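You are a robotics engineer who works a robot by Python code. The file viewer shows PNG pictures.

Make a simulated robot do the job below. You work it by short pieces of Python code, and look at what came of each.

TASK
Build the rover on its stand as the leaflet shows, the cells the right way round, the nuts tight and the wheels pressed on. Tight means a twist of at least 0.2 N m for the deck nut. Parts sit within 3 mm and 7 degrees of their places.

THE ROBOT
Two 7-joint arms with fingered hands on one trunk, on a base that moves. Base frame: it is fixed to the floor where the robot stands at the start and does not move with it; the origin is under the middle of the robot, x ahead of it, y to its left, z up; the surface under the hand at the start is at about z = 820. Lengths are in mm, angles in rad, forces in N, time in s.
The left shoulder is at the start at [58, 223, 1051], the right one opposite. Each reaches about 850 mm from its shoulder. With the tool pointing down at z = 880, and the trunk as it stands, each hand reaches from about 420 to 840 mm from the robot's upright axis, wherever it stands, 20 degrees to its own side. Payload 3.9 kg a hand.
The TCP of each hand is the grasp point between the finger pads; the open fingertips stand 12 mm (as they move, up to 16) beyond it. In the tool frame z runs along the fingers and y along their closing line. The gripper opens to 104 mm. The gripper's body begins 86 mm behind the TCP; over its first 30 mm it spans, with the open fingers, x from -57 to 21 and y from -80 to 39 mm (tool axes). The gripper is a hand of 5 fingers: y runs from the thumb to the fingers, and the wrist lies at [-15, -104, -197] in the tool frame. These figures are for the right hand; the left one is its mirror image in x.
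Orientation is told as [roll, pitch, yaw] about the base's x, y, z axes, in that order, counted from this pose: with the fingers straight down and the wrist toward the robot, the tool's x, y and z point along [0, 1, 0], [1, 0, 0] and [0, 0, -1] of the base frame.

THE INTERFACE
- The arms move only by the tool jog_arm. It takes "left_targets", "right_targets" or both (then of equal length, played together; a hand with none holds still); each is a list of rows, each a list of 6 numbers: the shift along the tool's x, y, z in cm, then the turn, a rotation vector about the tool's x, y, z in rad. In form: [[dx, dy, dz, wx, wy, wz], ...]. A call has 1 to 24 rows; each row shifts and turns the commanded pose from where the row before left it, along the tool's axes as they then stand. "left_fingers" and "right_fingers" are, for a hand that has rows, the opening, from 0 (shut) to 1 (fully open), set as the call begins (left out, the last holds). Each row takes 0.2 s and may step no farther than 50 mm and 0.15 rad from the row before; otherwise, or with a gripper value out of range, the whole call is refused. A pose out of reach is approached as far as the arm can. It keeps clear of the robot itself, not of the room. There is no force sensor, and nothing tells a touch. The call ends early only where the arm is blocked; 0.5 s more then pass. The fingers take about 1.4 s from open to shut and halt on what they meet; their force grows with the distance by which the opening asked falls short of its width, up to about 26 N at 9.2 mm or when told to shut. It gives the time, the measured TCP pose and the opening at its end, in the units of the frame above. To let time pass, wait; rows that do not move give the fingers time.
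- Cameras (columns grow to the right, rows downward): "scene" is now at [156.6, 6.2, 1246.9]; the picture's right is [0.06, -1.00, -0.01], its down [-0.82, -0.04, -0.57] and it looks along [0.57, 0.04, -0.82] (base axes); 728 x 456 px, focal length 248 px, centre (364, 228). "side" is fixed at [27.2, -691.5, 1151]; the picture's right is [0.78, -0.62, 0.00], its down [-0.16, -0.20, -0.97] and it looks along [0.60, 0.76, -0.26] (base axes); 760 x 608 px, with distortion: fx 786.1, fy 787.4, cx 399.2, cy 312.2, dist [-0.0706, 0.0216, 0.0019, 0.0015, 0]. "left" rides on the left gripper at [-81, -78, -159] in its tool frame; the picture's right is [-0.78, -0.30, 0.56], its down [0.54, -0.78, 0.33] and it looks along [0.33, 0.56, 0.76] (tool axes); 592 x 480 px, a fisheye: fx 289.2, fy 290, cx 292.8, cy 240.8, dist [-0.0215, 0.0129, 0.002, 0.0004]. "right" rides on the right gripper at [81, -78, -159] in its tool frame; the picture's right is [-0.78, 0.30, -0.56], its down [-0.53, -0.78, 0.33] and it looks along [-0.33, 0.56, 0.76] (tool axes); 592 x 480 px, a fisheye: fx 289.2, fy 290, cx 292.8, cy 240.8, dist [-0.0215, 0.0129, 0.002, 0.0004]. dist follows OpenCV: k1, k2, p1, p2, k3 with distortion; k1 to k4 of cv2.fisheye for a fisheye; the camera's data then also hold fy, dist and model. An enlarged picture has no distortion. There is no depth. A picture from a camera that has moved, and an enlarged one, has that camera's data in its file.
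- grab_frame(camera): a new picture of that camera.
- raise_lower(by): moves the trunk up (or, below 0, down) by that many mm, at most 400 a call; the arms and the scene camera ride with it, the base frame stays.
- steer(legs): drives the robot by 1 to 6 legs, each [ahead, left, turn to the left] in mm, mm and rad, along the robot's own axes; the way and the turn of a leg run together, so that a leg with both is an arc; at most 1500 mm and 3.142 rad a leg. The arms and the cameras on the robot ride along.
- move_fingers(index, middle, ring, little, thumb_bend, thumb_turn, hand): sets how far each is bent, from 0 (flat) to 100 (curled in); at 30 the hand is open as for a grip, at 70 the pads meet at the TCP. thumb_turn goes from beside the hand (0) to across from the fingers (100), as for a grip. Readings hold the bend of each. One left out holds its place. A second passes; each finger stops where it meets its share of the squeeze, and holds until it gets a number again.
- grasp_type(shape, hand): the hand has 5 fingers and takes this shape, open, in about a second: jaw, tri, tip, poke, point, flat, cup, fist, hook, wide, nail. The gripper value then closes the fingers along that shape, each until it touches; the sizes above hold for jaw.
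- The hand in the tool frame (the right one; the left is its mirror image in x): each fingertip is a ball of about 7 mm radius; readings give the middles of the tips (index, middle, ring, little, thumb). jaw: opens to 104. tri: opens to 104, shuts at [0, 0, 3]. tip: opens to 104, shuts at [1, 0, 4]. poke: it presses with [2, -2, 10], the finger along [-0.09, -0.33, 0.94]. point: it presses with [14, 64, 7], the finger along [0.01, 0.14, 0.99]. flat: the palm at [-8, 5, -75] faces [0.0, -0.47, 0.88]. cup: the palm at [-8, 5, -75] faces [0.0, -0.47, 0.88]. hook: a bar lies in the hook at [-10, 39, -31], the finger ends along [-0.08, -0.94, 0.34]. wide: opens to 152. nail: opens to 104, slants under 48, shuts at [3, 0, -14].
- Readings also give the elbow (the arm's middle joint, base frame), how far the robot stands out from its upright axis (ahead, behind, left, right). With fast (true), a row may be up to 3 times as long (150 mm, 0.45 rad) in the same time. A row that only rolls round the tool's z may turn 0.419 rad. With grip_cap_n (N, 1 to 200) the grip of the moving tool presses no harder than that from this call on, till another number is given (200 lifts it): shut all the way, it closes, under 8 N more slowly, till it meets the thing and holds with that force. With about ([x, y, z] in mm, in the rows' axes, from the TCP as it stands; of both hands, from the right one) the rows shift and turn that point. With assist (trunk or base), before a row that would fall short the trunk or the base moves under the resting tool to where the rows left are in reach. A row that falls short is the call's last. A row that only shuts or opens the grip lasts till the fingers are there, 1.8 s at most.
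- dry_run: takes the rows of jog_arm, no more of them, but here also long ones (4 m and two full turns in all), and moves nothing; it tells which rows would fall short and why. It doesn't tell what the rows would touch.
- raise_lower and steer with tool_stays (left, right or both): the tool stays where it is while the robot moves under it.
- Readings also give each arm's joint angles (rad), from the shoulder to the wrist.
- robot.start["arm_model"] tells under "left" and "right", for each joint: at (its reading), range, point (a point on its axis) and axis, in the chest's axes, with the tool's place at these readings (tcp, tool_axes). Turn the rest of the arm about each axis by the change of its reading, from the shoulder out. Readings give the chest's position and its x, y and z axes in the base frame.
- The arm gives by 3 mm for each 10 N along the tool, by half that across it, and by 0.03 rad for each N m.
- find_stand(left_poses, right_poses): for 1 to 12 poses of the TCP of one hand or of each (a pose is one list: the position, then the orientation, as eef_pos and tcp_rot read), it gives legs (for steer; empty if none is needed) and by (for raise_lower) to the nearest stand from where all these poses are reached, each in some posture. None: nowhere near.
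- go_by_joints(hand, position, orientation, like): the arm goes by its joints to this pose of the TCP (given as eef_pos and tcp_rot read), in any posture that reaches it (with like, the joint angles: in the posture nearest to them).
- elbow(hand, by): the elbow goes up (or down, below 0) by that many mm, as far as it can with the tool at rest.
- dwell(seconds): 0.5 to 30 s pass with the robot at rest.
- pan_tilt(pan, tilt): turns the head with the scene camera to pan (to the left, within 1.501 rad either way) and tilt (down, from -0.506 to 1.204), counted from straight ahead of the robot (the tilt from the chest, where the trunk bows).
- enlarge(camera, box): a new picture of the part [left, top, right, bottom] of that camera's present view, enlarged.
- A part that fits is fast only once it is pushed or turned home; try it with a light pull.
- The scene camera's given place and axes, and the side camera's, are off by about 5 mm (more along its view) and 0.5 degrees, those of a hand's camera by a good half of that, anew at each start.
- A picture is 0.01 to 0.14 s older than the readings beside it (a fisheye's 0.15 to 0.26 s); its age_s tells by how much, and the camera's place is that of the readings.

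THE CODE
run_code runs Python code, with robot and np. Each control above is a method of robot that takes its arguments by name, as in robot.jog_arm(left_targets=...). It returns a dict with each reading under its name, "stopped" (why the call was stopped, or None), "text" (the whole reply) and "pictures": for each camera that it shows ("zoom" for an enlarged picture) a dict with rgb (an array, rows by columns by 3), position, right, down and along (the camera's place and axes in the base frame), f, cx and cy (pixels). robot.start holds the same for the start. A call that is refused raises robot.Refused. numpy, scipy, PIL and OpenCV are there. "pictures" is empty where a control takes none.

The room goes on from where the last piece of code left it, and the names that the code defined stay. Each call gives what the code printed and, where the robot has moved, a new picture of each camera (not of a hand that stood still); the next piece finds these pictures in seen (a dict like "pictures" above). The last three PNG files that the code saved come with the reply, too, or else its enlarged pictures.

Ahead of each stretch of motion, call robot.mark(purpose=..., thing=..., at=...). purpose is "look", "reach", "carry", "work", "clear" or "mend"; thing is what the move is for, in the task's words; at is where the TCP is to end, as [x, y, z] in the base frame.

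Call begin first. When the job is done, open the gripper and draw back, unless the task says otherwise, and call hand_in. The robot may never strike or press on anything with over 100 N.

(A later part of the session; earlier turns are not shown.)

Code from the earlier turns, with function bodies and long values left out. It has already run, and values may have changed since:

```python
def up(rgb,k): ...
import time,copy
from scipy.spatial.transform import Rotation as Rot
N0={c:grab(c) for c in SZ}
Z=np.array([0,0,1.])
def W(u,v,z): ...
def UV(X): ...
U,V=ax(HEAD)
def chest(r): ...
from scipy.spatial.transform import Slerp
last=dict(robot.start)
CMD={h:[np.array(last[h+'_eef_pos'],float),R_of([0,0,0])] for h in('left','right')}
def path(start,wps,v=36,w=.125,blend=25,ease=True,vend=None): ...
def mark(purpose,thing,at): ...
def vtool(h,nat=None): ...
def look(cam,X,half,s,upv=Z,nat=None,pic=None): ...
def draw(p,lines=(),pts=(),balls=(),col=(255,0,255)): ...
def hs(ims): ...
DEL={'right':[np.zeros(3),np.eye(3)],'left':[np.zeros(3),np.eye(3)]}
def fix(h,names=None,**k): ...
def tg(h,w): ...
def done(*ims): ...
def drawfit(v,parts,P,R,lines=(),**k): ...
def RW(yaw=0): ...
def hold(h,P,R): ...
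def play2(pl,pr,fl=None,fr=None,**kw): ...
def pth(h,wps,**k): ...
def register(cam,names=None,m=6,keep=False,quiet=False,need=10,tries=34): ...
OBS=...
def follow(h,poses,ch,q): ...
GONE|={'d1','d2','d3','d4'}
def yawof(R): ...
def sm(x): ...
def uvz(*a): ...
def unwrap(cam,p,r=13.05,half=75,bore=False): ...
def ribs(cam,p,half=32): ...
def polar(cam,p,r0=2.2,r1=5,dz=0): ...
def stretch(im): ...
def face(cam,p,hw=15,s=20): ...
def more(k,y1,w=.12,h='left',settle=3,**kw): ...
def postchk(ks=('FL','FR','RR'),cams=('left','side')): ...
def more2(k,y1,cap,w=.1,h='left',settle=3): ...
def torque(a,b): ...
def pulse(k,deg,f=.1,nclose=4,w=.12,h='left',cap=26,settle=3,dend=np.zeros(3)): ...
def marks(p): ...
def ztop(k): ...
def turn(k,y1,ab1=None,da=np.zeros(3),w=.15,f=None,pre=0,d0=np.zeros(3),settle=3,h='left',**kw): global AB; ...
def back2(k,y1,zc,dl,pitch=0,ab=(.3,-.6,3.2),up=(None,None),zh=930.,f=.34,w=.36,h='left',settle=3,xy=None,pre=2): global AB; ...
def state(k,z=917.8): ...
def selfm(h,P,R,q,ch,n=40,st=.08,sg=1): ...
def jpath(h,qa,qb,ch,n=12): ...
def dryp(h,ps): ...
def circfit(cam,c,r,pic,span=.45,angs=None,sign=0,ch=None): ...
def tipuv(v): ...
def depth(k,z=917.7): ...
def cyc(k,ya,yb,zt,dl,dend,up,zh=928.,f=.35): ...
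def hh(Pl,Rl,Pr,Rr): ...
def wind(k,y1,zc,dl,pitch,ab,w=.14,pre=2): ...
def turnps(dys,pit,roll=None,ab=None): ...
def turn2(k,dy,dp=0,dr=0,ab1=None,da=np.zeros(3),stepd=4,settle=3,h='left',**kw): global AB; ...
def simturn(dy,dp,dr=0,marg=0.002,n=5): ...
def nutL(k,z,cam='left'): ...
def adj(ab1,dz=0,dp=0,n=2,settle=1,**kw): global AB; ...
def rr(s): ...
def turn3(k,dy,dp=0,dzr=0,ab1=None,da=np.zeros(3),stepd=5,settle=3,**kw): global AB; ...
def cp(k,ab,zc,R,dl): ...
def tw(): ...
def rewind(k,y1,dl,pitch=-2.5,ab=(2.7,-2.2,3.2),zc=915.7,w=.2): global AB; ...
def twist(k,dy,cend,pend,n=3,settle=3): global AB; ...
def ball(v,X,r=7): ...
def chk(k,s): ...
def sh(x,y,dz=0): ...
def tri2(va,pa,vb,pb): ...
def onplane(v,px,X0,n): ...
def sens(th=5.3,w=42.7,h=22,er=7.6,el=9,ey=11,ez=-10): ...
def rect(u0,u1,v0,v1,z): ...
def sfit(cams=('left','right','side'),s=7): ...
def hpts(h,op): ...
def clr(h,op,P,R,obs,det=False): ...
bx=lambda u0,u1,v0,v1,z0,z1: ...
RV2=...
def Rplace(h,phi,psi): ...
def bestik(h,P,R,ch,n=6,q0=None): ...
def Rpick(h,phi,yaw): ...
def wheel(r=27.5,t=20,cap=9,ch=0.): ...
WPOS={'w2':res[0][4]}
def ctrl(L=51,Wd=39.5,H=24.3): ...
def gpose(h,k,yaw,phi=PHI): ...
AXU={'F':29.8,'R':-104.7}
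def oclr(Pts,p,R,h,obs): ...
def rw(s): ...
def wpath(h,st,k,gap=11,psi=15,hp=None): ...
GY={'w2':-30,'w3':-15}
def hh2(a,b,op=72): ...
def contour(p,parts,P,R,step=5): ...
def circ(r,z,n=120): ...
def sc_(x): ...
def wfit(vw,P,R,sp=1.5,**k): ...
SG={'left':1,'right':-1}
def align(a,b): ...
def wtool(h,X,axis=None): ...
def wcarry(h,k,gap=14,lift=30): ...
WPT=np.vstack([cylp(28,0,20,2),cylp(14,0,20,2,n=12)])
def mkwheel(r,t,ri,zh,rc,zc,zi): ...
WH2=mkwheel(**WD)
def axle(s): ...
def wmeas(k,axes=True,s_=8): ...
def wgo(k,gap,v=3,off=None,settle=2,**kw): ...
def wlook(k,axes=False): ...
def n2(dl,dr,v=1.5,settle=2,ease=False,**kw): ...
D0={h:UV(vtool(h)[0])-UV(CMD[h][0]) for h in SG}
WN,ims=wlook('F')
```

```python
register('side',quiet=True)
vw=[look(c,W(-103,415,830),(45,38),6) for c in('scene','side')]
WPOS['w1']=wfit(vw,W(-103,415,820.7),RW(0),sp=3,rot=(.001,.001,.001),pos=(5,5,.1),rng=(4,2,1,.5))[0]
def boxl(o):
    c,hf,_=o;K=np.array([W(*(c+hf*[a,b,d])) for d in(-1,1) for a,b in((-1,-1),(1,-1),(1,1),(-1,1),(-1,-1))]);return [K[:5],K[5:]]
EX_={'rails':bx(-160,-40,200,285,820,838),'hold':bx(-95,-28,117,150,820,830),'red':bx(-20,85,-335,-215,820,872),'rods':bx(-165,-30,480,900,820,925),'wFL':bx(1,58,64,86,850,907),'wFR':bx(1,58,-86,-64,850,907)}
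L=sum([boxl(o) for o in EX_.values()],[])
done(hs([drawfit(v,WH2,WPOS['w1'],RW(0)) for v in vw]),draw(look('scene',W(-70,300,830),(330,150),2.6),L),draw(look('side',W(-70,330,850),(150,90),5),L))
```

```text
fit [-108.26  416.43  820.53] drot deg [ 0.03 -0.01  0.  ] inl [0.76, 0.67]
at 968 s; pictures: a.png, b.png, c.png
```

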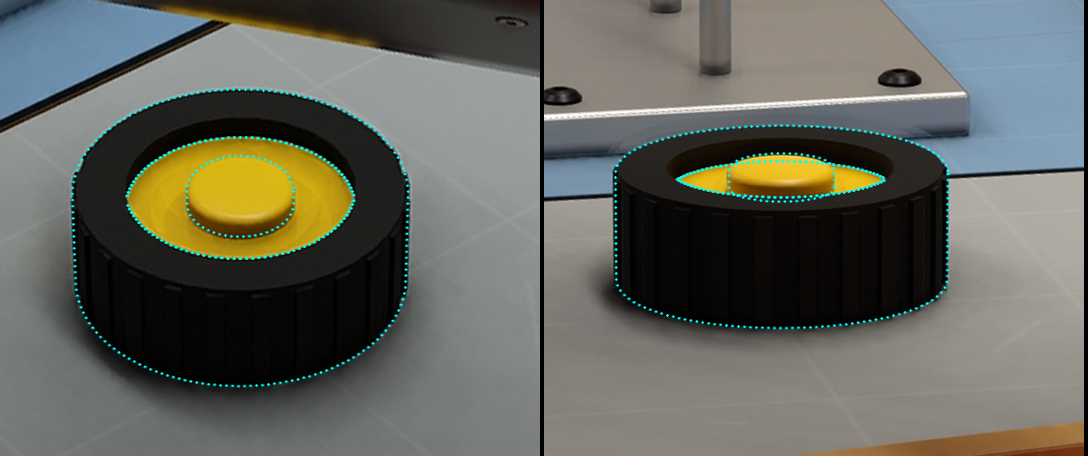

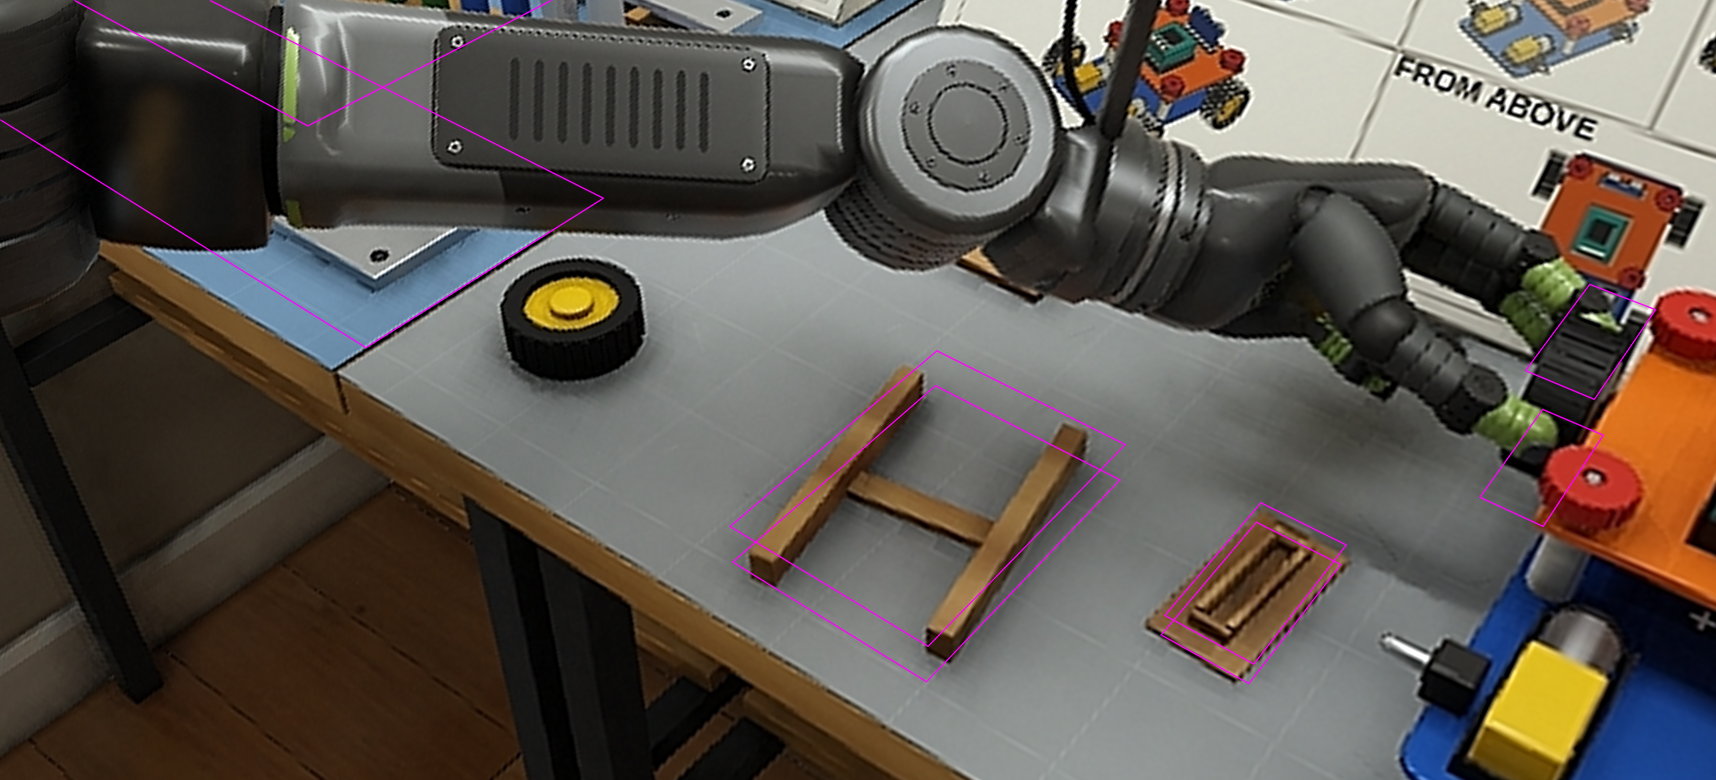

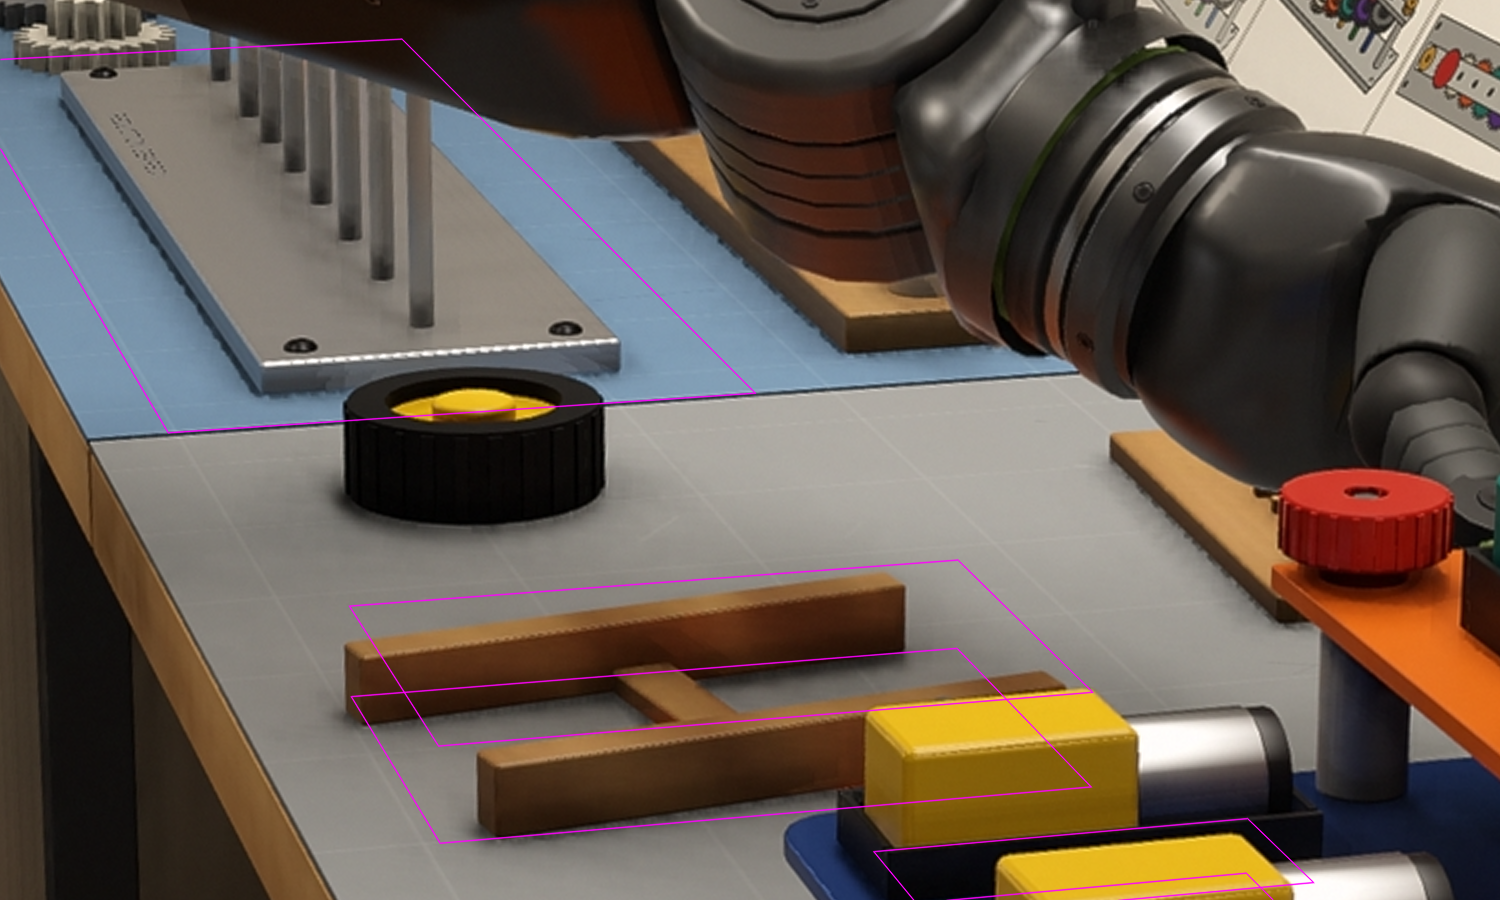

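```python
EX_['rods']=bx(-135,-45,510,900,820,915)
ALL={**OBS,**RV2,**EX_}
GY.update(w1=-25,w4=35);WK={'left':'w1','right':'w4'}
G={h:gpose(h,k,GY[k]) for h,k in WK.items()};hov={h:(G[h][0]+40*Z,G[h][1]) for h in G}
ST={h:(CMD[h][0]-SG[h]*2.3*V,CMD[h][1]) for h in SG};T0={h:vtool(h) for h in SG}
def sl_(a,b,t): return Slerp([0,1],Rot.from_matrix([a,b]))(t).as_matrix()
wp={'left':[(T0['left'][0]+uvz(0,30,6),T0['left'][1],12),(W(-40,260,935),sl_(T0['left'][1],G['left'][1],.55)),(hov['left'][0]+uvz(5,-10,30),G['left'][1],24),hov['left']+(14,)],
    'right':[(T0['right'][0]+uvz(0,-30,6),T0['right'][1],12),(W(75,-150,925),sl_(T0['right'][1],G['right'][1],.5)),(hov['right'][0]+uvz(-3,-8,30),G['right'][1],24),hov['right']+(14,)]}
P_={h:path(ST[h],[tg(h,w) for w in wp[h]],w=.13) for h in SG}
for h in SG:
    print(h,len(P_[h]),dryp(h,P_[h]));f1=follow(h,P_[h],chest(last),np.array(last[h+'_joint angles']))
    p2=path(hov[h],[G[h]+(20,)]);s=SG[h];e=wtool(h,W(AXU['R'],s*93,879));e2=wtool(h,W(AXU['R'],s*109,881))
    mid=(W(-106,260,915),sl_(G[h][1],e[1],.6)) if h=='left' else (W(30,-165,935),sl_(G[h][1],e[1],.55))
    p3=path(G[h],[(G[h][0]+uvz(0,0,35),G[h][1],14),mid,e2+(20,),e+(8,)],w=.13)
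    ps=P_[h]+p2+p3
    for i,((p,R),f) in enumerate(zip(ps,follow(h,ps,chest(last),np.array(last[h+'_joint angles'])))):
        pt=p+(DEL[h][0] if i<len(P_[h]) else 0)
        print('  ',UV(pt).round(),clr(h,72 if i<len(P_[h]+p2) else 57,pt,R,ALL),oclr(WPT,p,R,h,ALL) if i>=len(P_[h]+p2) else '',round(f[0],1),round(f[1],2),UV(f[3][3]).round())
done()
```

```text
left 21 every row is in reach
   [ 32.  82. 880.] (3.4, 'wFL', 'thumb3')  0.1 0.64 [-303.  456.  992.]
   [ 32.  92. 882.] (3.9, 'wFL', 'thumb3')  0.0 0.68 [-309.  460.  985.]
   [ 32. 104. 884.] (11.3, 'wFL', 'thumb3')  0.0 0.71 [-315.  464.  979.]
   [ 28. 120. 888.] (22.1, 'wFL', 'fc-12')  0.0 0.76 [-323.  472.  981.]
   [ 19. 139. 895.] (37.0, 'wFL', 'fc-12')  0.0 0.85 [-330.  482.  995.]
   [  9. 160. 902.] (55.9, 'wFL', 'fc-12')  0.0 0.92 [-339.  491. 1008.]
   [ -1. 180. 909.] (66.8, 'rails', 'thumb3')  0.0 0.9 [-348.  499. 1018.]
   [-11. 201. 915.] (69.2, 'rails', 'thumb3')  0.0 0.87 [-357.  506. 1027.]
   [-21. 221. 922.] (74.9, 'rails', 'thumb3')  0.0 0.84 [-365.  512. 1035.]
   [-31. 242. 929.] (81.0, 'rails', 'thumb3')  0.0 0.81 [-374.  517. 1043.]
   [-41. 263. 932.] (83.7, 'rails', 'thumb3')  0.0 0.78 [-383.  522. 1048.]
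   [-50. 283. 930.] (82.1, 'rails', 'thumb3')  0.0 0.74 [-394.  527. 1050.]
   [-59. 304. 926.] (80.8, 'rails', 'fc9')  0.0 0.7 [-406.  533. 1051.]
   [-69. 325. 922.] (76.5, 'rails', 'fc-12')  0.0 0.66 [-419.  538. 1051.]
   [-78. 346. 917.] (77.5, 'rails', 'fc-12')  0.0 0.62 [-433.  543. 1052.]
   [-87. 367. 913.] (80.3, 'table', 'fc-12')  0.0 0.58 [-448.  547. 1052.]
   [-96. 388. 909.] (74.7, 'table', 'fc-12')  0.0 0.53 [-464.  551. 1052.]
   [-103.  403.  902.] (66.4, 'table', 'fc-12')  0.0 0.49 [-477.  553. 1051.]
   [-106.  410.  891.] (55.3, 'table', 'fc-12')  0.0 0.49 [-485.  555. 1051.]
   [-108.  414.  879.] (43.9, 'table', 'fc-12')  0.0 0.49 [-489.  555. 1050.]
   [-109.  416.  875.] (39.9, 'table', 'fc-12')  0.0 0.49 [-491.  556. 1049.]
   [-109.  416.  870.] (35.0, 'table', 'fc-12')  0.0 0.47 [-492.  556. 1049.]
   [-109.  416.  855.] (20.1, 'table', 'fc-12')  0.0 0.47 [-493.  556. 1047.]
   [-109.  416.  840.] (5.2, 'table', 'fc-12')  0.0 0.47 [-492.  556. 1045.]
   [-109.  416.  835.] (0.1, 'table', 'fc-12')  0.0 0.47 [-492.  556. 1045.]
   [-109.  416.  840.] (4.9, 'table', 'fc-12') (3.1, 'table') 0.0 0.47 [-492.  556. 1045.]
   [-109.  416.  852.] (17.4, 'table', 'fc-12') (15.6, 'table') 0.0 0.47 [-493.  556. 1046.]
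   [-109.  413.  865.] (30.2, 'table', 'fc-12') (28.4, 'table') 0.0 0.46 [-491.  556. 1047.]
   [-108.  401.  874.] (40.1, 'table', 'fc-12') (35.0, 'table') 0.0 0.48 [-486.  555. 1047.]
   [-108.  382.  880.] (47.3, 'table', 'fc-12') (37.7, 'table') 0.0 0.5 [-479.  554. 1046.]
   [-108.  362.  886.] (53.8, 'table', 'fc9') (40.4, 'table') 0.0 0.52 [-473.  553. 1045.]
   [-107.  342.  892.] (56.3, 'rails', 'fc-12') (43.6, 'table') 0.0 0.54 [-468.  552. 1044.]
   [-107.  322.  897.] (53.8, 'rails', 'fc-12') (47.2, 'table') 0.0 0.55 [-463.  551. 1042.]
   [-107.  302.  903.] (53.1, 'rails', 'fc9') (43.8, 'rails') 0.0 0.56 [-459.  550. 1040.]
   [-106.  282.  909.] (56.1, 'rails', 'fc9') (39.1, 'rails') 0.0 0.56 [-456.  549. 1038.]
   [-106.  262.  912.] (58.5, 'rails', 'fc9') (41.6, 'rails') 0.0 0.55 [-453.  548. 1035.]
   [-105.  243.  911.] (56.0, 'rails', 'fc9') (39.8, 'rails') 0.0 0.54 [-450.  547. 1031.]
   [-105.  224.  906.] (50.1, 'rails', 'fc9') (35.2, 'rails') 0.0 0.53 [-445.  545. 1026.]
   [-104.  205.  901.] (44.2, 'rails', 'fc9') (30.7, 'rails') 0.0 0.51 [-440.  543. 1020.]
   [-104.  186.  897.] (37.1, 'rails', 'curl') (32.1, 'rails') 0.0 0.5 [-435.  541. 1012.]
   [-103.  166.  892.] (26.8, 'rails', 'curl') (32.5, 'hold') 0.0 0.49 [-428.  537. 1004.]
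   [-102.  147.  887.] (16.6, 'rails', 'curl') (28.1, 'hold') 0.0 0.48 [-421.  533.  995.]
   [-102.  130.  883.] (10.5, 'rails', 'curl') (25.3, 'hold') 0.0 0.47 [-415.  529.  985.]
   [-101.  118.  881.] (9.6, 'rails', 'curl') (22.7, 'ax01') 0.0 0.46 [-408.  525.  981.]
   [-101.  111.  880.] (9.0, 'rails', 'hypo') (15.8, 'ax01') 0.0 0.46 [-403.  522.  978.]
   [-101.  109.  880.] (8.9, 'rails', 'hypo') (13.2, 'ax01') 0.0 0.46 [-402.  521.  977.]
right 20 every row is in reach
   [ 32. -83. 880.] (4.3, 'wFR', 'thumb3')  0.0 0.85 [-316. -442.  957.]
   [ 32. -94. 882.] (-1.6, 'red', 'hypo')  0.0 0.85 [-322. -445.  953.]
   [  32. -105.  885.] (-4.8, 'red', 'hypo')  0.0 0.85 [-327. -448.  949.]
   [  35. -114.  889.] (-3.0, 'red', 'hypo')  0.0 0.88 [-325. -448.  952.]
   [  41. -120.  894.] (4.5, 'red', 'hypo')  0.0 0.95 [-316. -444.  963.]
   [  48. -126.  900.] (19.5, 'red', 'curl')  0.0 1.01 [-307. -439.  973.]
   [  54. -132.  906.] (28.9, 'red', 'curl')  0.0 1.07 [-298. -432.  984.]
   [  60. -137.  912.] (37.9, 'red', 'curl')  0.0 1.12 [-289. -425.  995.]
   [  67. -143.  918.] (49.4, 'red', 'curl')  0.0 1.07 [-280. -418. 1007.]
   [  74. -147.  922.] (61.9, 'red', 'curl')  0.0 1.01 [-272. -409. 1017.]
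   [  82. -145.  923.] (63.0, 'wFR', 'thumb3')  0.0 0.98 [-263. -397. 1026.]
   [  92. -138.  920.] (58.1, 'wFR', 'thumb3')  0.0 0.96 [-252. -381. 1034.]
   [ 101. -130.  917.] (53.2, 'wFR', 'thumb3')  0.0 0.93 [-243. -365. 1041.]
   [ 111. -123.  914.] (50.3, 'wFR', 'thumb3')  0.0 0.87 [-235. -348. 1047.]
   [ 121. -116.  911.] (48.6, 'wFR', 'thumb3')  0.0 0.81 [-228. -331. 1052.]
   [ 130. -109.  909.] (47.7, 'wFR', 'thumb3')  0.0 0.76 [-222. -313. 1056.]
   [ 138. -103.  903.] (40.5, 'rover', 'f-12')  0.0 0.71 [-217. -297. 1058.]
   [141. -98. 892.] (34.9, 'rover', 'f-12')  0.0 0.69 [-216. -291. 1052.]
   [143. -95. 880.] (31.5, 'rover', 'f-12')  0.0 0.68 [-215. -288. 1044.]
   [143. -94. 876.] (30.3, 'rover', 'f-12')  0.0 0.68 [-215. -287. 1041.]
   [143. -94. 871.] (30.5, 'rover', 'f-12')  0.0 0.68 [-216. -290. 1037.]
   [143. -94. 856.] (20.4, 'table', 'fc-12')  0.0 0.69 [-216. -290. 1029.]
   [143. -94. 841.] (5.5, 'table', 'fc-12')  0.0 0.68 [-217. -290. 1021.]
   [143. -94. 836.] (0.4, 'table', 'fc-12')  0.0 0.68 [-217. -290. 1017.]
   [143. -94. 840.] (5.2, 'table', 'fc-12') (3.0, 'table') 0.0 0.68 [-217. -289. 1018.]
   [143. -94. 853.] (17.9, 'table', 'fc-12') (15.7, 'table') 0.0 0.68 [-217. -289. 1024.]
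   [141. -95. 866.] (31.1, 'table', 'fc-12') (28.9, 'table') 0.0 0.69 [-217. -292. 1029.]
   [ 132. -101.  877.] (35.6, 'wFR', 'thumb2') (38.4, 'table') 0.0 0.74 [-221. -307. 1029.]
   [ 117. -110.  886.] (38.3, 'wFR', 'thumb2') (33.6, 'wFR') 0.0 0.81 [-229. -330. 1026.]
   [ 102. -120.  894.] (44.2, 'wFR', 'thumb3') (24.3, 'wFR') 0.0 0.88 [-238. -352. 1021.]
   [  86. -130.  903.] (49.7, 'wFR', 'thumb3') (20.7, 'wFR') 0.0 0.88 [-249. -373. 1015.]
   [  71. -139.  912.] (46.1, 'wFR', 'fc-12') (24.2, 'wFR') 0.0 0.88 [-262. -392. 1009.]
   [  56. -149.  920.] (45.5, 'wFR', 'fc-12') (36.0, 'wFR') 0.0 0.89 [-276. -411. 1003.]
   [  41. -158.  929.] (52.4, 'wFR', 'fc-12') (50.1, 'wFR') 0.0 0.91 [-291. -428.  996.]
   [  25. -162.  931.] (56.4, 'wFR', 'fc-12') (50.4, 'red') 0.0 0.94 [-307. -443.  988.]
   [   7. -158.  926.] (50.1, 'red', 'curl') (49.1, 'red') 0.0 0.95 [-324. -456.  977.]
   [ -11. -153.  919.] (37.4, 'red', 'curl') (46.3, 'wFR') 0.0 0.86 [-341. -467.  967.]
   [ -28. -147.  911.] (25.4, 'red', 'curl') (41.6, 'wFR') 0.0 0.78 [-359. -477.  958.]
   [ -46. -142.  904.] (15.9, 'red', 'curl') (43.5, 'wFR') 0.0 0.71 [-378. -486.  951.]
   [ -64. -136.  897.] (17.2, 'red', 'curl') (44.1, 'ax0-1') 0.0 0.64 [-396. -494.  946.]
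   [ -81. -131.  890.] (29.0, 'red', 'curl') (36.3, 'ax0-1') 0.0 0.57 [-414. -501.  942.]
   [ -96. -125.  884.] (23.9, 'table', 'curl') (29.8, 'ax0-1') 0.0 0.51 [-429. -506.  939.]
   [-103. -118.  881.] (19.5, 'table', 'curl') (22.9, 'ax0-1') 0.0 0.48 [-431. -506.  937.]
   [-103. -111.  880.] (18.6, 'table', 'curl') (15.9, 'ax0-1') 0.0 0.48 [-427. -503.  934.]
   [-103. -109.  879.] (18.3, 'table', 'curl') (13.3, 'ax0-1') 0.0 0.48 [-426. -502.  933.]
at 968 s; pictures: scene, side, a.png
```

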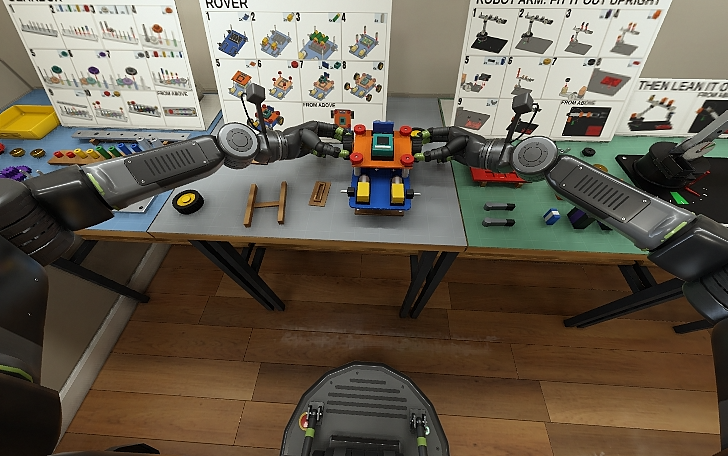

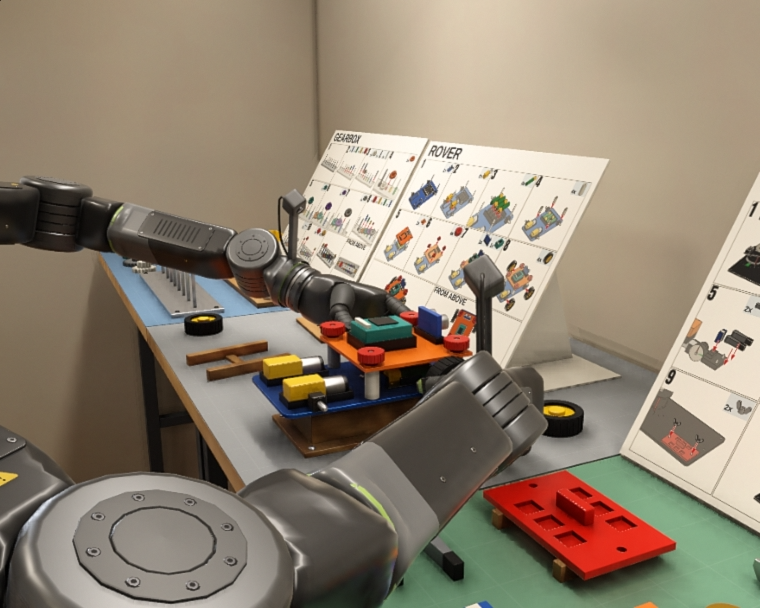

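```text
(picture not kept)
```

```python
s0=robot.start['pictures']['side']['rgb'];s1=N0['side']['rgb']
vsd=look('side',W(30,-275,840),(100,60),6);vsc=look('right',W(40,-225,840),(70,50),6)
Lr=boxl(bx(-20,85,-335,-215,836,842))
done(hs([up(s0[455:600,470:690],4),up(s1[455:600,470:690],4)]),hs([draw(vsd,Lr),draw(vsc,Lr)[:,:780]]))
```

```text
at 968 s; pictures: a.png, b.png
```

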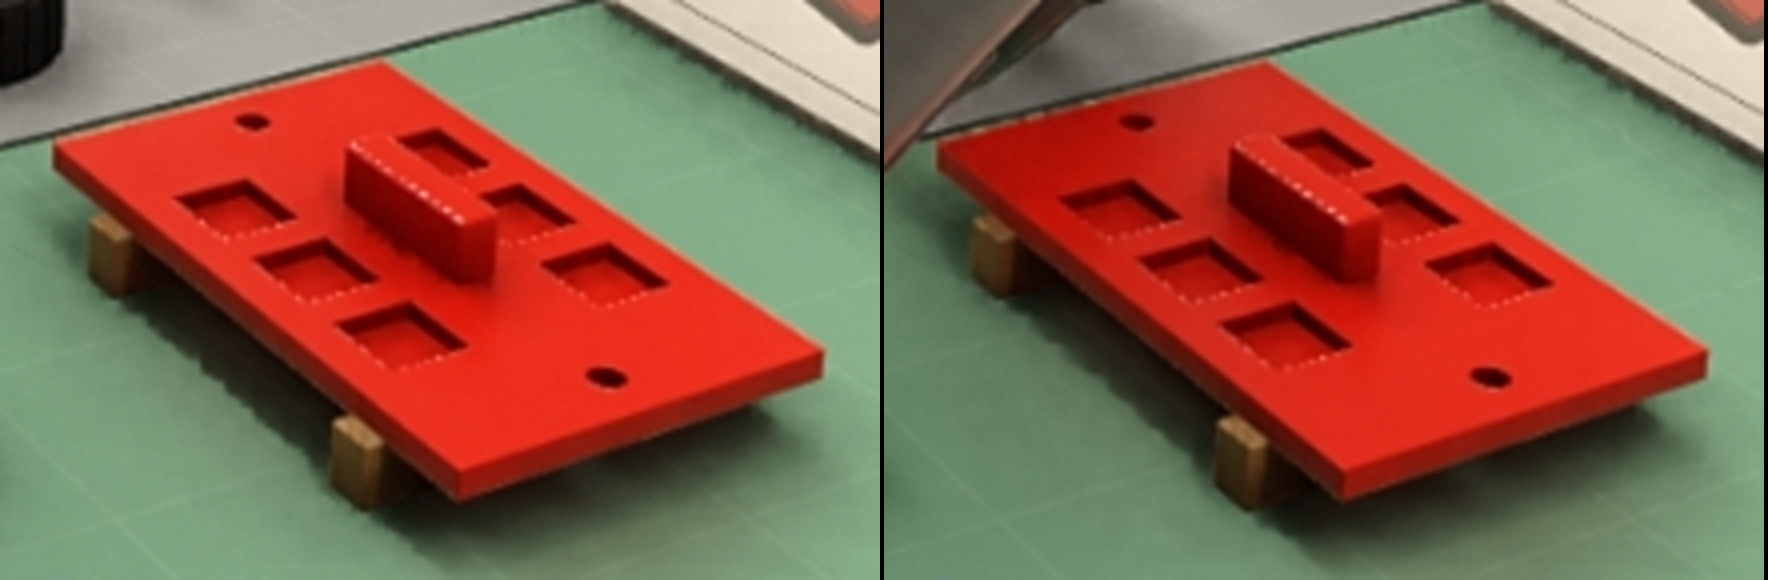

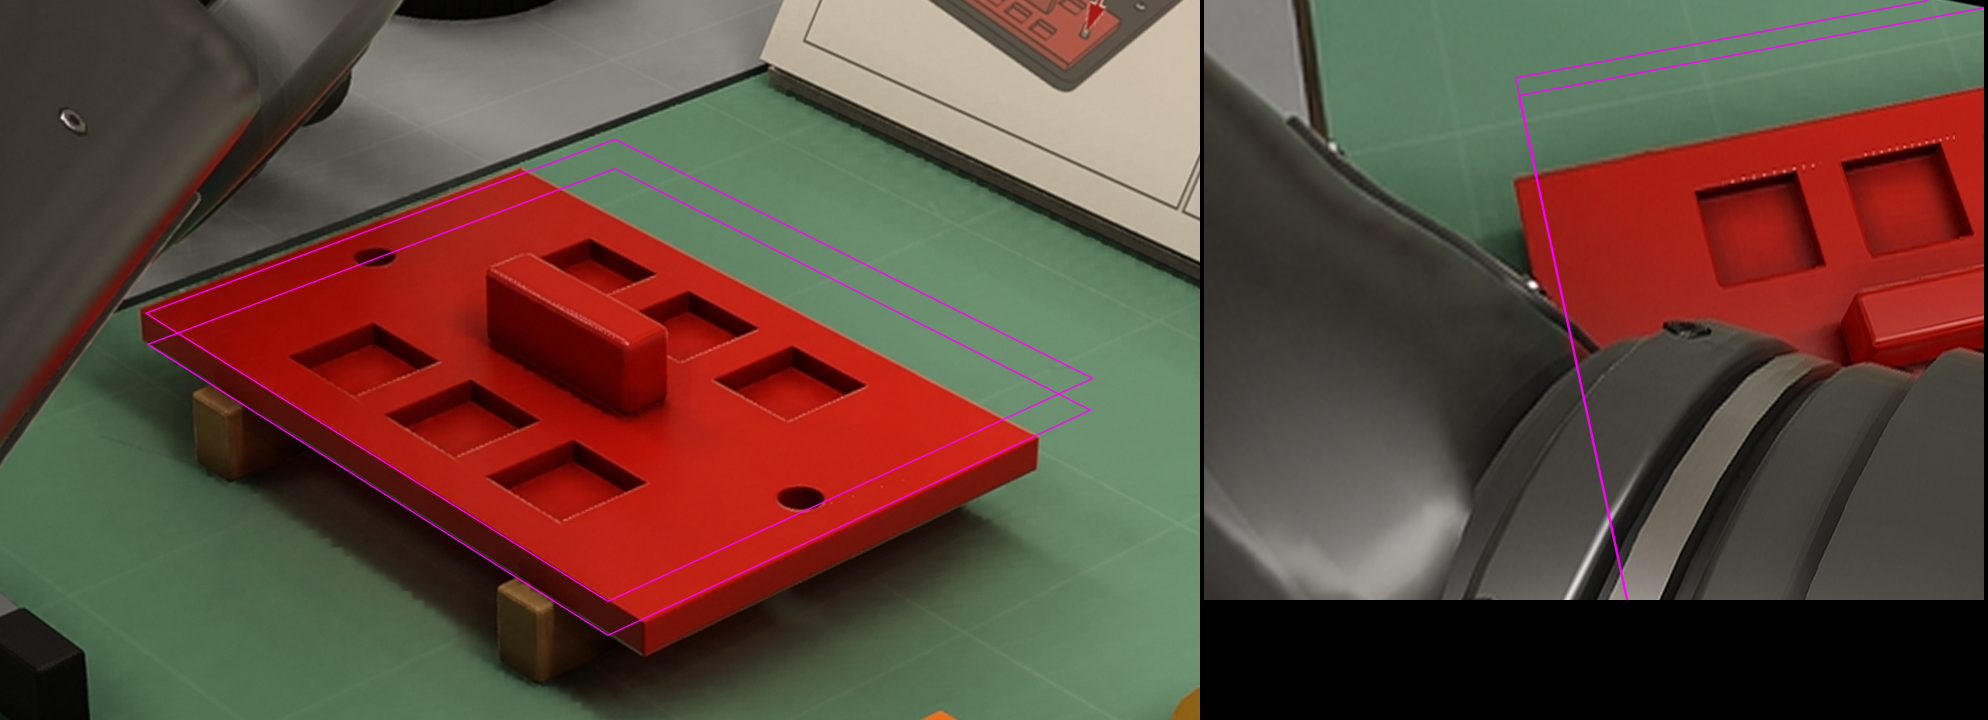

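```python
EX_['red']=bx(-22,70,-345,-212,820,843);EX_['tab']=bx(15,35,-302,-255,820,858);EX_['rails']=bx(-158,-42,200,282,820,836);ALL={**OBS,**RV2,**EX_}
for h in SG: wp[h][0]=(T0[h][0]+uvz(0,SG[h]*28,10),T0[h][1],12)
P_={h:path(ST[h],[tg(h,w) for w in wp[h]],w=.13) for h in SG}
for h in SG: print(h,min(clr(h,72,p+DEL[h][0],R,ALL) for p,R in P_[h][2:]))
mark('clear','front wheels',P_['left'][2][0])
play2([ST['left']]*2,[ST['right']]*2)
play2([ST['left']],[ST['right']],fl=.70,fr=.70)
play2(P_['left'][:3],P_['right'][:3])
mark('reach','rear wheels',G['left'][0])
n=max(len(P_[h]) for h in SG)+2
play2(*[(P_[h]+[P_[h][-1]]*(n-len(P_[h])))[3:] for h in('left','right')])
for k in('w1','w4'): (GONE.add if isinstance(GONE,set) else GONE.append)(k)
fix('left');fix('right');register('scene');register('side')
ims=[]
for h,cs in(('left',('left','scene')),('right',('right','side'))):
    k=WK[h];vw=[look(c,WPOS[k]+10*Z,(42,38),5.5) for c in cs]
    WPOS[k]=wfit(vw,WPOS[k],RW(0),rot=(.001,.001,.001),pos=(3,3,.1))[0];ims+=[drawfit(v,WH2,WPOS[k],RW(0)) for v in vw]
    G[h]=gpose(h,k,GY[k]);print(h,{a:b for a,b in clr(h,72,*G[h],ALL,True).items() if b[0]<30})
done(hs(ims))
```

```text
left (10.7, 'wFL', 'thumb3')
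right (11.4, 'wFR', 'thumb3')
left t 969.2 cmd [ 34.36  83.86 879.51] meas-cmd [-2.71 -3.82  1.09] rot(mrad) [ 4.6 -5.2 -1. ] w 44.7 q [ 1.54  0.82 -1.6   1.54  2.26 -0.26  0.64]
right t 969.2 cmd [ 30.99 -75.44 878.54] meas-cmd [-1.64 -5.72 -0.54] rot(mrad) [ 2.8 -1.1  1.5] w 44.6 q [ 1.33  0.83 -1.31  1.53  2.04 -0.38  0.74]
left t 971.1 cmd [ 34.36  83.86 879.51] meas-cmd [-5.23 -3.54 -1.11] rot(mrad) [ 2.6 -3.2 -2.7] w 72.9 q [ 1.54  0.82 -1.61  1.54  2.26 -0.26  0.64]
right t 971.1 cmd [ 30.99 -75.44 878.54] meas-cmd [-2.   -4.06  0.66] rot(mrad) [4.8 0.9 2.1] w 74.9 q [ 1.33  0.83 -1.31  1.53  2.04 -0.38  0.74]
left t 972.4 cmd [ 33.79 108.73 887.68] meas-cmd [-3.44 -3.2   0.22] rot(mrad) [ 2.6 -3.2 -2.7] w 72.9 q [ 1.51  0.87 -1.54  1.54  2.28 -0.33  0.6 ]
right t 972.4 cmd [  31.45 -100.33  887.  ] meas-cmd [-2.47 -1.47 -0.7 ] rot(mrad) [4.8 0.9 1.1] w 74.9 q [ 1.31  0.87 -1.25  1.52  2.09 -0.45  0.69]
left t 977.1 cmd [-106.71  420.96  875.5 ] meas-cmd [-3.37 -3.09  1.1 ] rot(mrad) [ 4.8 -4.7  0.2] w 72.9 q [ 2.02  1.51 -1.8   2.06  1.23 -1.01  0.12]
right t 977.1 cmd [142.55 -90.   874.8 ] meas-cmd [-2.53 -5.37  0.1 ] rot(mrad) [ 3.1  3.7 -2.5] w 74.9 q [ 1.82  0.3  -1.67  1.    1.3  -0.93  0.11]
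left reg n 10 med 0.04 bad [] e [-1.16  1.63  0.93]
left true [-108.59  419.79  876.79] true-cmd [-1.89 -1.17  1.29] rot mrad [ 3.5 -3.2 -1.2]
right reg n 6 med 0.05 bad [] e [-1.65 -0.13  0.78]
right true [143.48 -93.93 876.58] true-cmd [ 0.93 -3.93  1.78] rot mrad [ 1.9  4.7 -2.8]
scene reg n 10 med 0.02 bad [] e [ 0.46  0.12 -0.4 ]
side reg n 10 med 0.03 bad [] e [ 0.12 -0.1   0.02]
fit [-108.65  415.87  820.88] drot deg [-0.03  0.02 -0.  ] inl [0.66, 0.81]
left {'table': (0.5, 'fc-12')}
fit [143.79 -94.76 820.87] drot deg [ 0.04 -0.01  0.  ] inl [0.71, 0.77]
right {'table': (0.5, 'fc-12'), 'ctrl': (21.7, 'cam'), 'wFR': (27.4, 'thumb')}
at 977 s; pictures: scene, right, left, side, a.png
```

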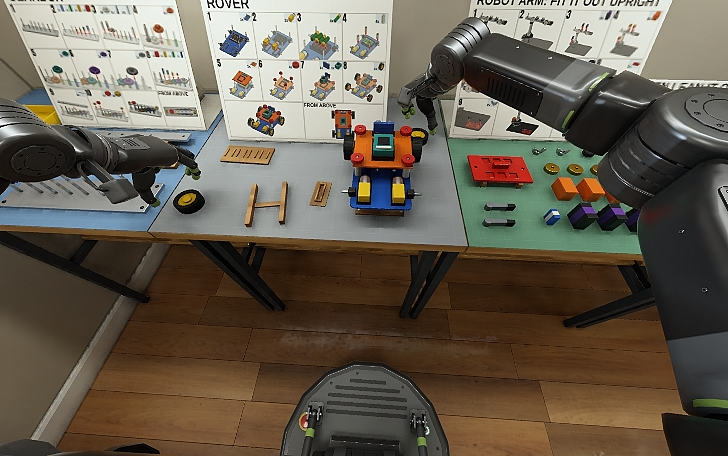

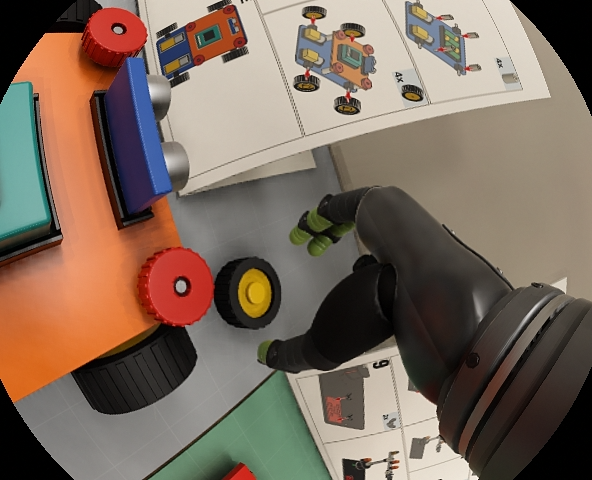

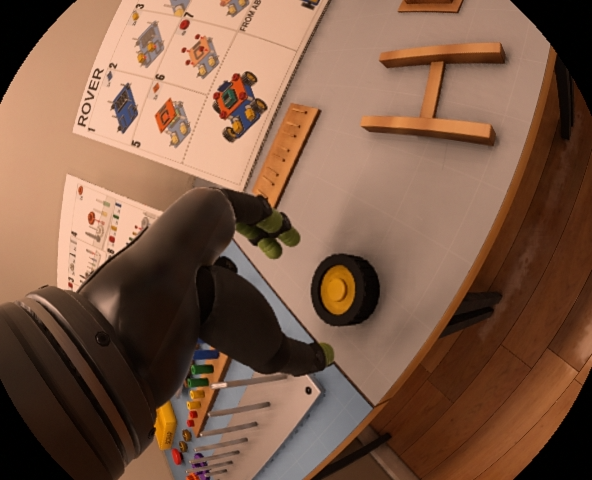

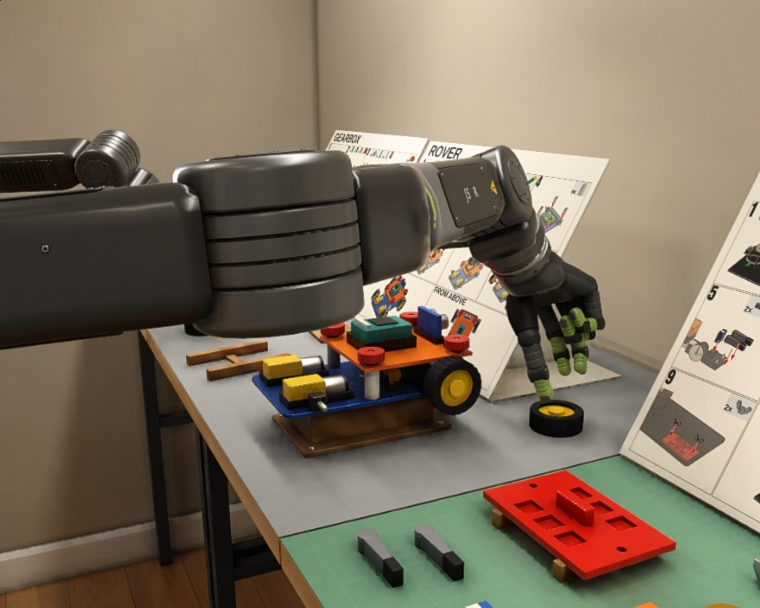

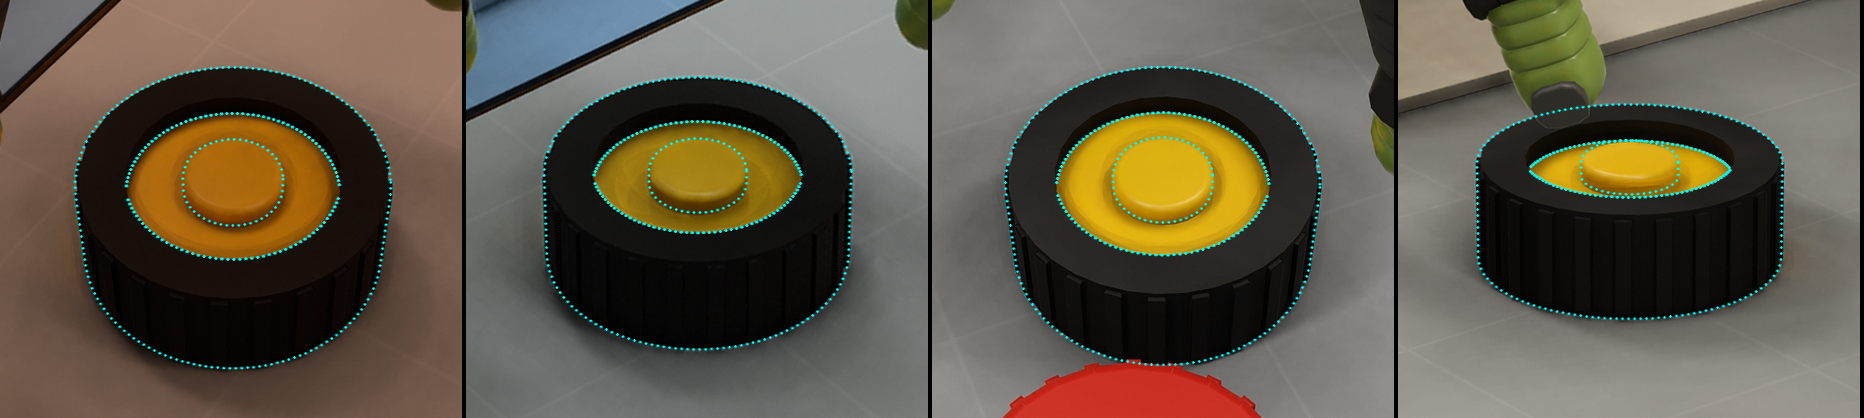

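```python
P_={h:pth(h,[(G[h][0]+14*Z,G[h][1],14),(G[h][0]+.6*Z,G[h][1],4)]) for h in G}
play2(P_['left']+[P_['left'][-1]],P_['right']+[P_['right'][-1]])
play2([tuple(CMD['left'])],[tuple(CMD['right'])],fl=0,fr=0,grip_cap_n=16)
print(last['left_fingertips'],last['right_fingertips'])
fix('left');fix('right');register('scene',quiet=True);register('side',quiet=True)
ims=[];WN={}
for h,cs in(('left',('left','scene')),('right',('side','right'))):
    k=WK[h];vw=[look(c,WPOS[k]+10*Z,(42,38),5.5) for c in cs];print(h,UV(vtool(h)[0])-UV(G[h][0]))
    WN[h]=wfit(vw if h=='left' else vw[:1],WPOS[k],RW(0),sp=2,rot=(.02,.02,.001),pos=(3,3,.5));ims+=[drawfit(v,WH2,*WN[h]) for v in vw];hold(h,*WN[h])
done(hs(ims))
```

```text
left t 978.8 cmd [-107.19  416.12  835.02] meas-cmd [-3.37 -3.57  1.78] rot(mrad) [ 7.3  0.6 -5.7] w 72.9 q [ 1.93  1.5  -1.84  2.06  1.12 -0.9   0.18]
right t 978.8 cmd [142.27 -89.99 834.53] meas-cmd [-2.65 -3.52 -0.03] rot(mrad) [ 2.6 -4.6 -1.5] w 75.0 q [ 1.75  0.31 -1.69  1.02  1.23 -0.87  0.15]
left t 981.0 cmd [-107.19  416.12  835.02] meas-cmd [-3.16 -3.63  2.08] rot(mrad) [ 3.8  0.  -3.7] w 46.9 q [ 1.93  1.5  -1.84  2.06  1.12 -0.9   0.18]
right t 981.0 cmd [142.27 -89.99 834.53] meas-cmd [-2.43 -4.09  1.07] rot(mrad) [ 4.  -4.9 -0.5] w 54.2 q [ 1.75  0.31 -1.68  1.02  1.23 -0.86  0.15]
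[[-8.7, 30.5, 4.0], [8.4, 29.7, 3.7], [24.5, -7.7, -61.1], [36.1, -7.8, -67.2], [0.0, -33.7, 2.8]] [[8.0, 30.6, 3.6], [-8.8, 31.8, 2.8], [-25.0, -6.1, -54.6], [-37.2, -8.0, -61.8], [0.0, -37.1, 3.0]]
left reg n 10 med 0.03 bad [] e [-0.45  0.3   1.09]
left true [-108.99  414.25  836.05] true-cmd [-1.8  -1.87  1.02] rot mrad [ 3.7  1.3 -3.6]
right too few landmarks ['L7', 'L3']
right true [143.75 -92.96 835.34] true-cmd [ 1.48 -2.97  0.8 ] rot mrad [ 3.4 -3.1  0.6]
left [ 0.09 -0.7   0.33]
fit [-109.44  415.57  821.12] drot deg [ 0.02 -0.03 -0.  ] inl [0.61, 0.82]
in tool [-3.63 -0.91 14.51]
right [ 0.55  0.96 -0.38]
fit [141.51 -96.34 821.44] drot deg [-0.02  0.02 -0.  ] inl [0.61]
in tool [ 2.93 -3.88 13.64]
at 981 s; pictures: scene, right, left, side, a.png
```

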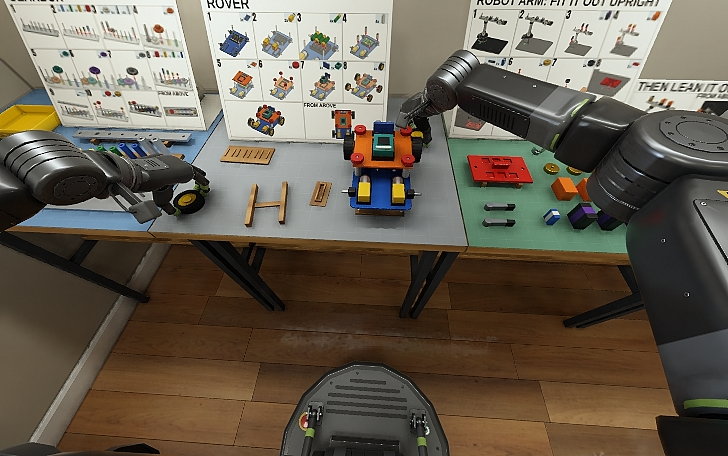

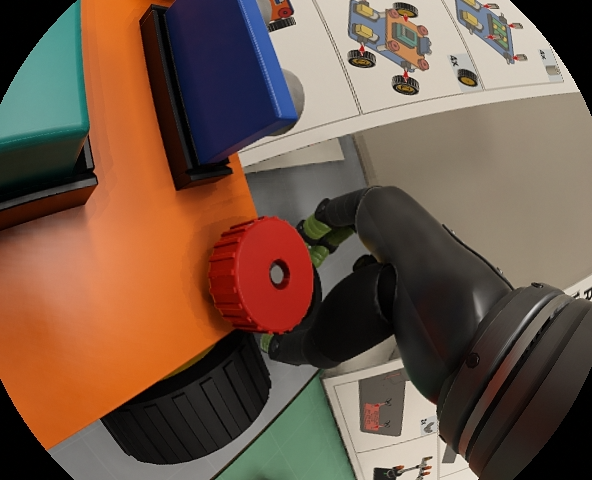

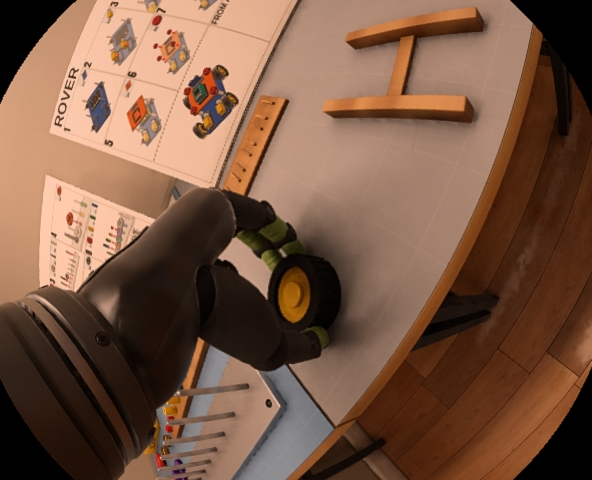

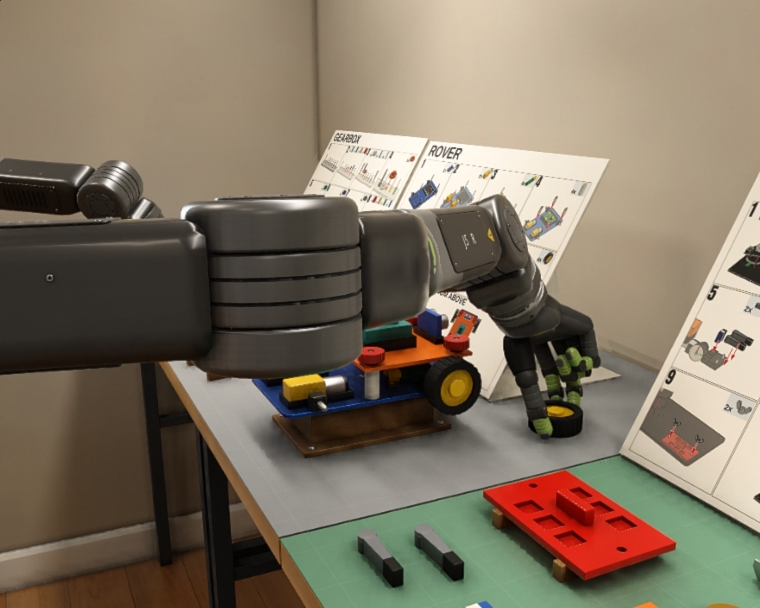

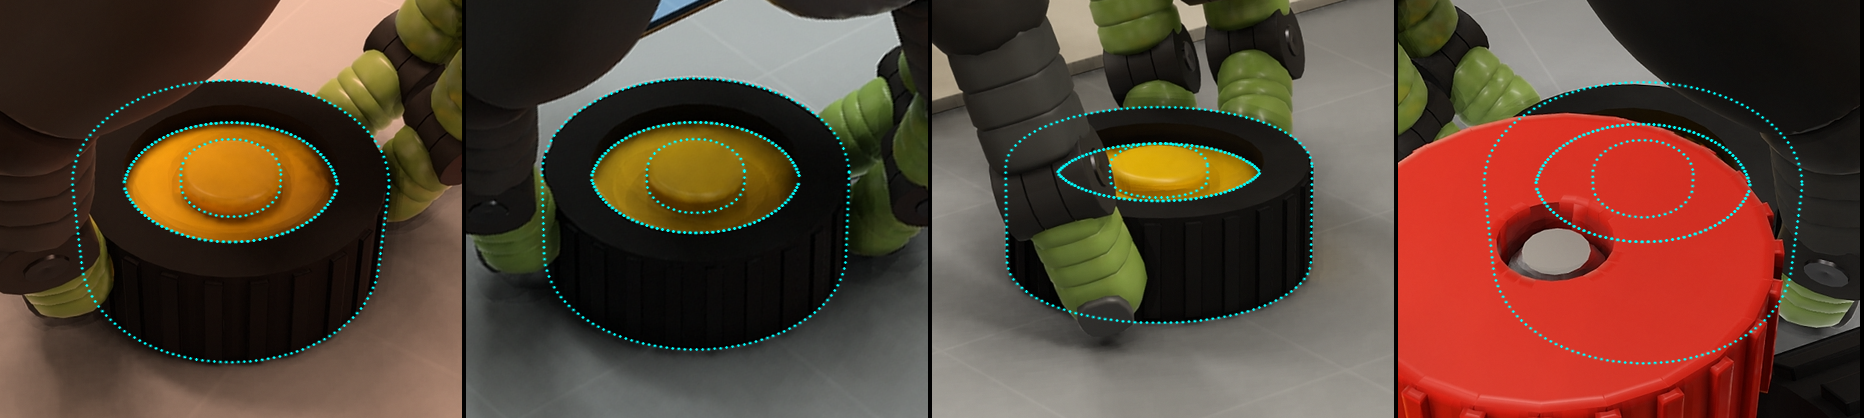

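```python
mark('carry','rear wheels',W(-102,109,880))
n2((0,0,3),(0,0,3),v=1,settle=1)
print(last['left_fingertips'],last['right_fingertips'])
register('side',quiet=True)
v=look('side',WPOS['w4']+10*Z,(50,38),9);p,r=wfit([v],WN['right'][0]+2*Z,RW(0),sp=1.5,rot=(.05,.05,.001),pos=(1.5,1.5,3))
done(drawfit(v,WH2,p,r))
```

```text
left t 982.1 cmd [-107.19  416.12  838.02] meas-cmd [-3.01 -1.96  0.28] rot(mrad) [ 4.6  1.8 -4.7] w 46.9 q [ 1.93  1.51 -1.83  2.06  1.13 -0.91  0.17]
right t 982.1 cmd [142.27 -89.99 837.53] meas-cmd [-3.2  -3.34 -0.63] rot(mrad) [-0.6  1.7  0.5] w 46.5 q [ 1.75  0.31 -1.68  1.03  1.23 -0.87  0.15]
[[-8.7, 30.5, 4.0], [8.4, 29.7, 3.7], [25.1, -3.9, -65.9], [36.8, -5.3, -70.4], [0.0, -33.7, 2.8]] [[8.9, 29.1, 3.8], [-8.5, 29.2, 2.7], [-24.2, -6.6, -62.7], [-35.3, -7.3, -68.2], [-0.4, -34.0, 2.6]]
fit [140.48 -97.12 823.51] drot deg [-0.06 -0.01  0.  ] inl [0.56]
at 982 s; pictures: scene, right, side, a.png
```

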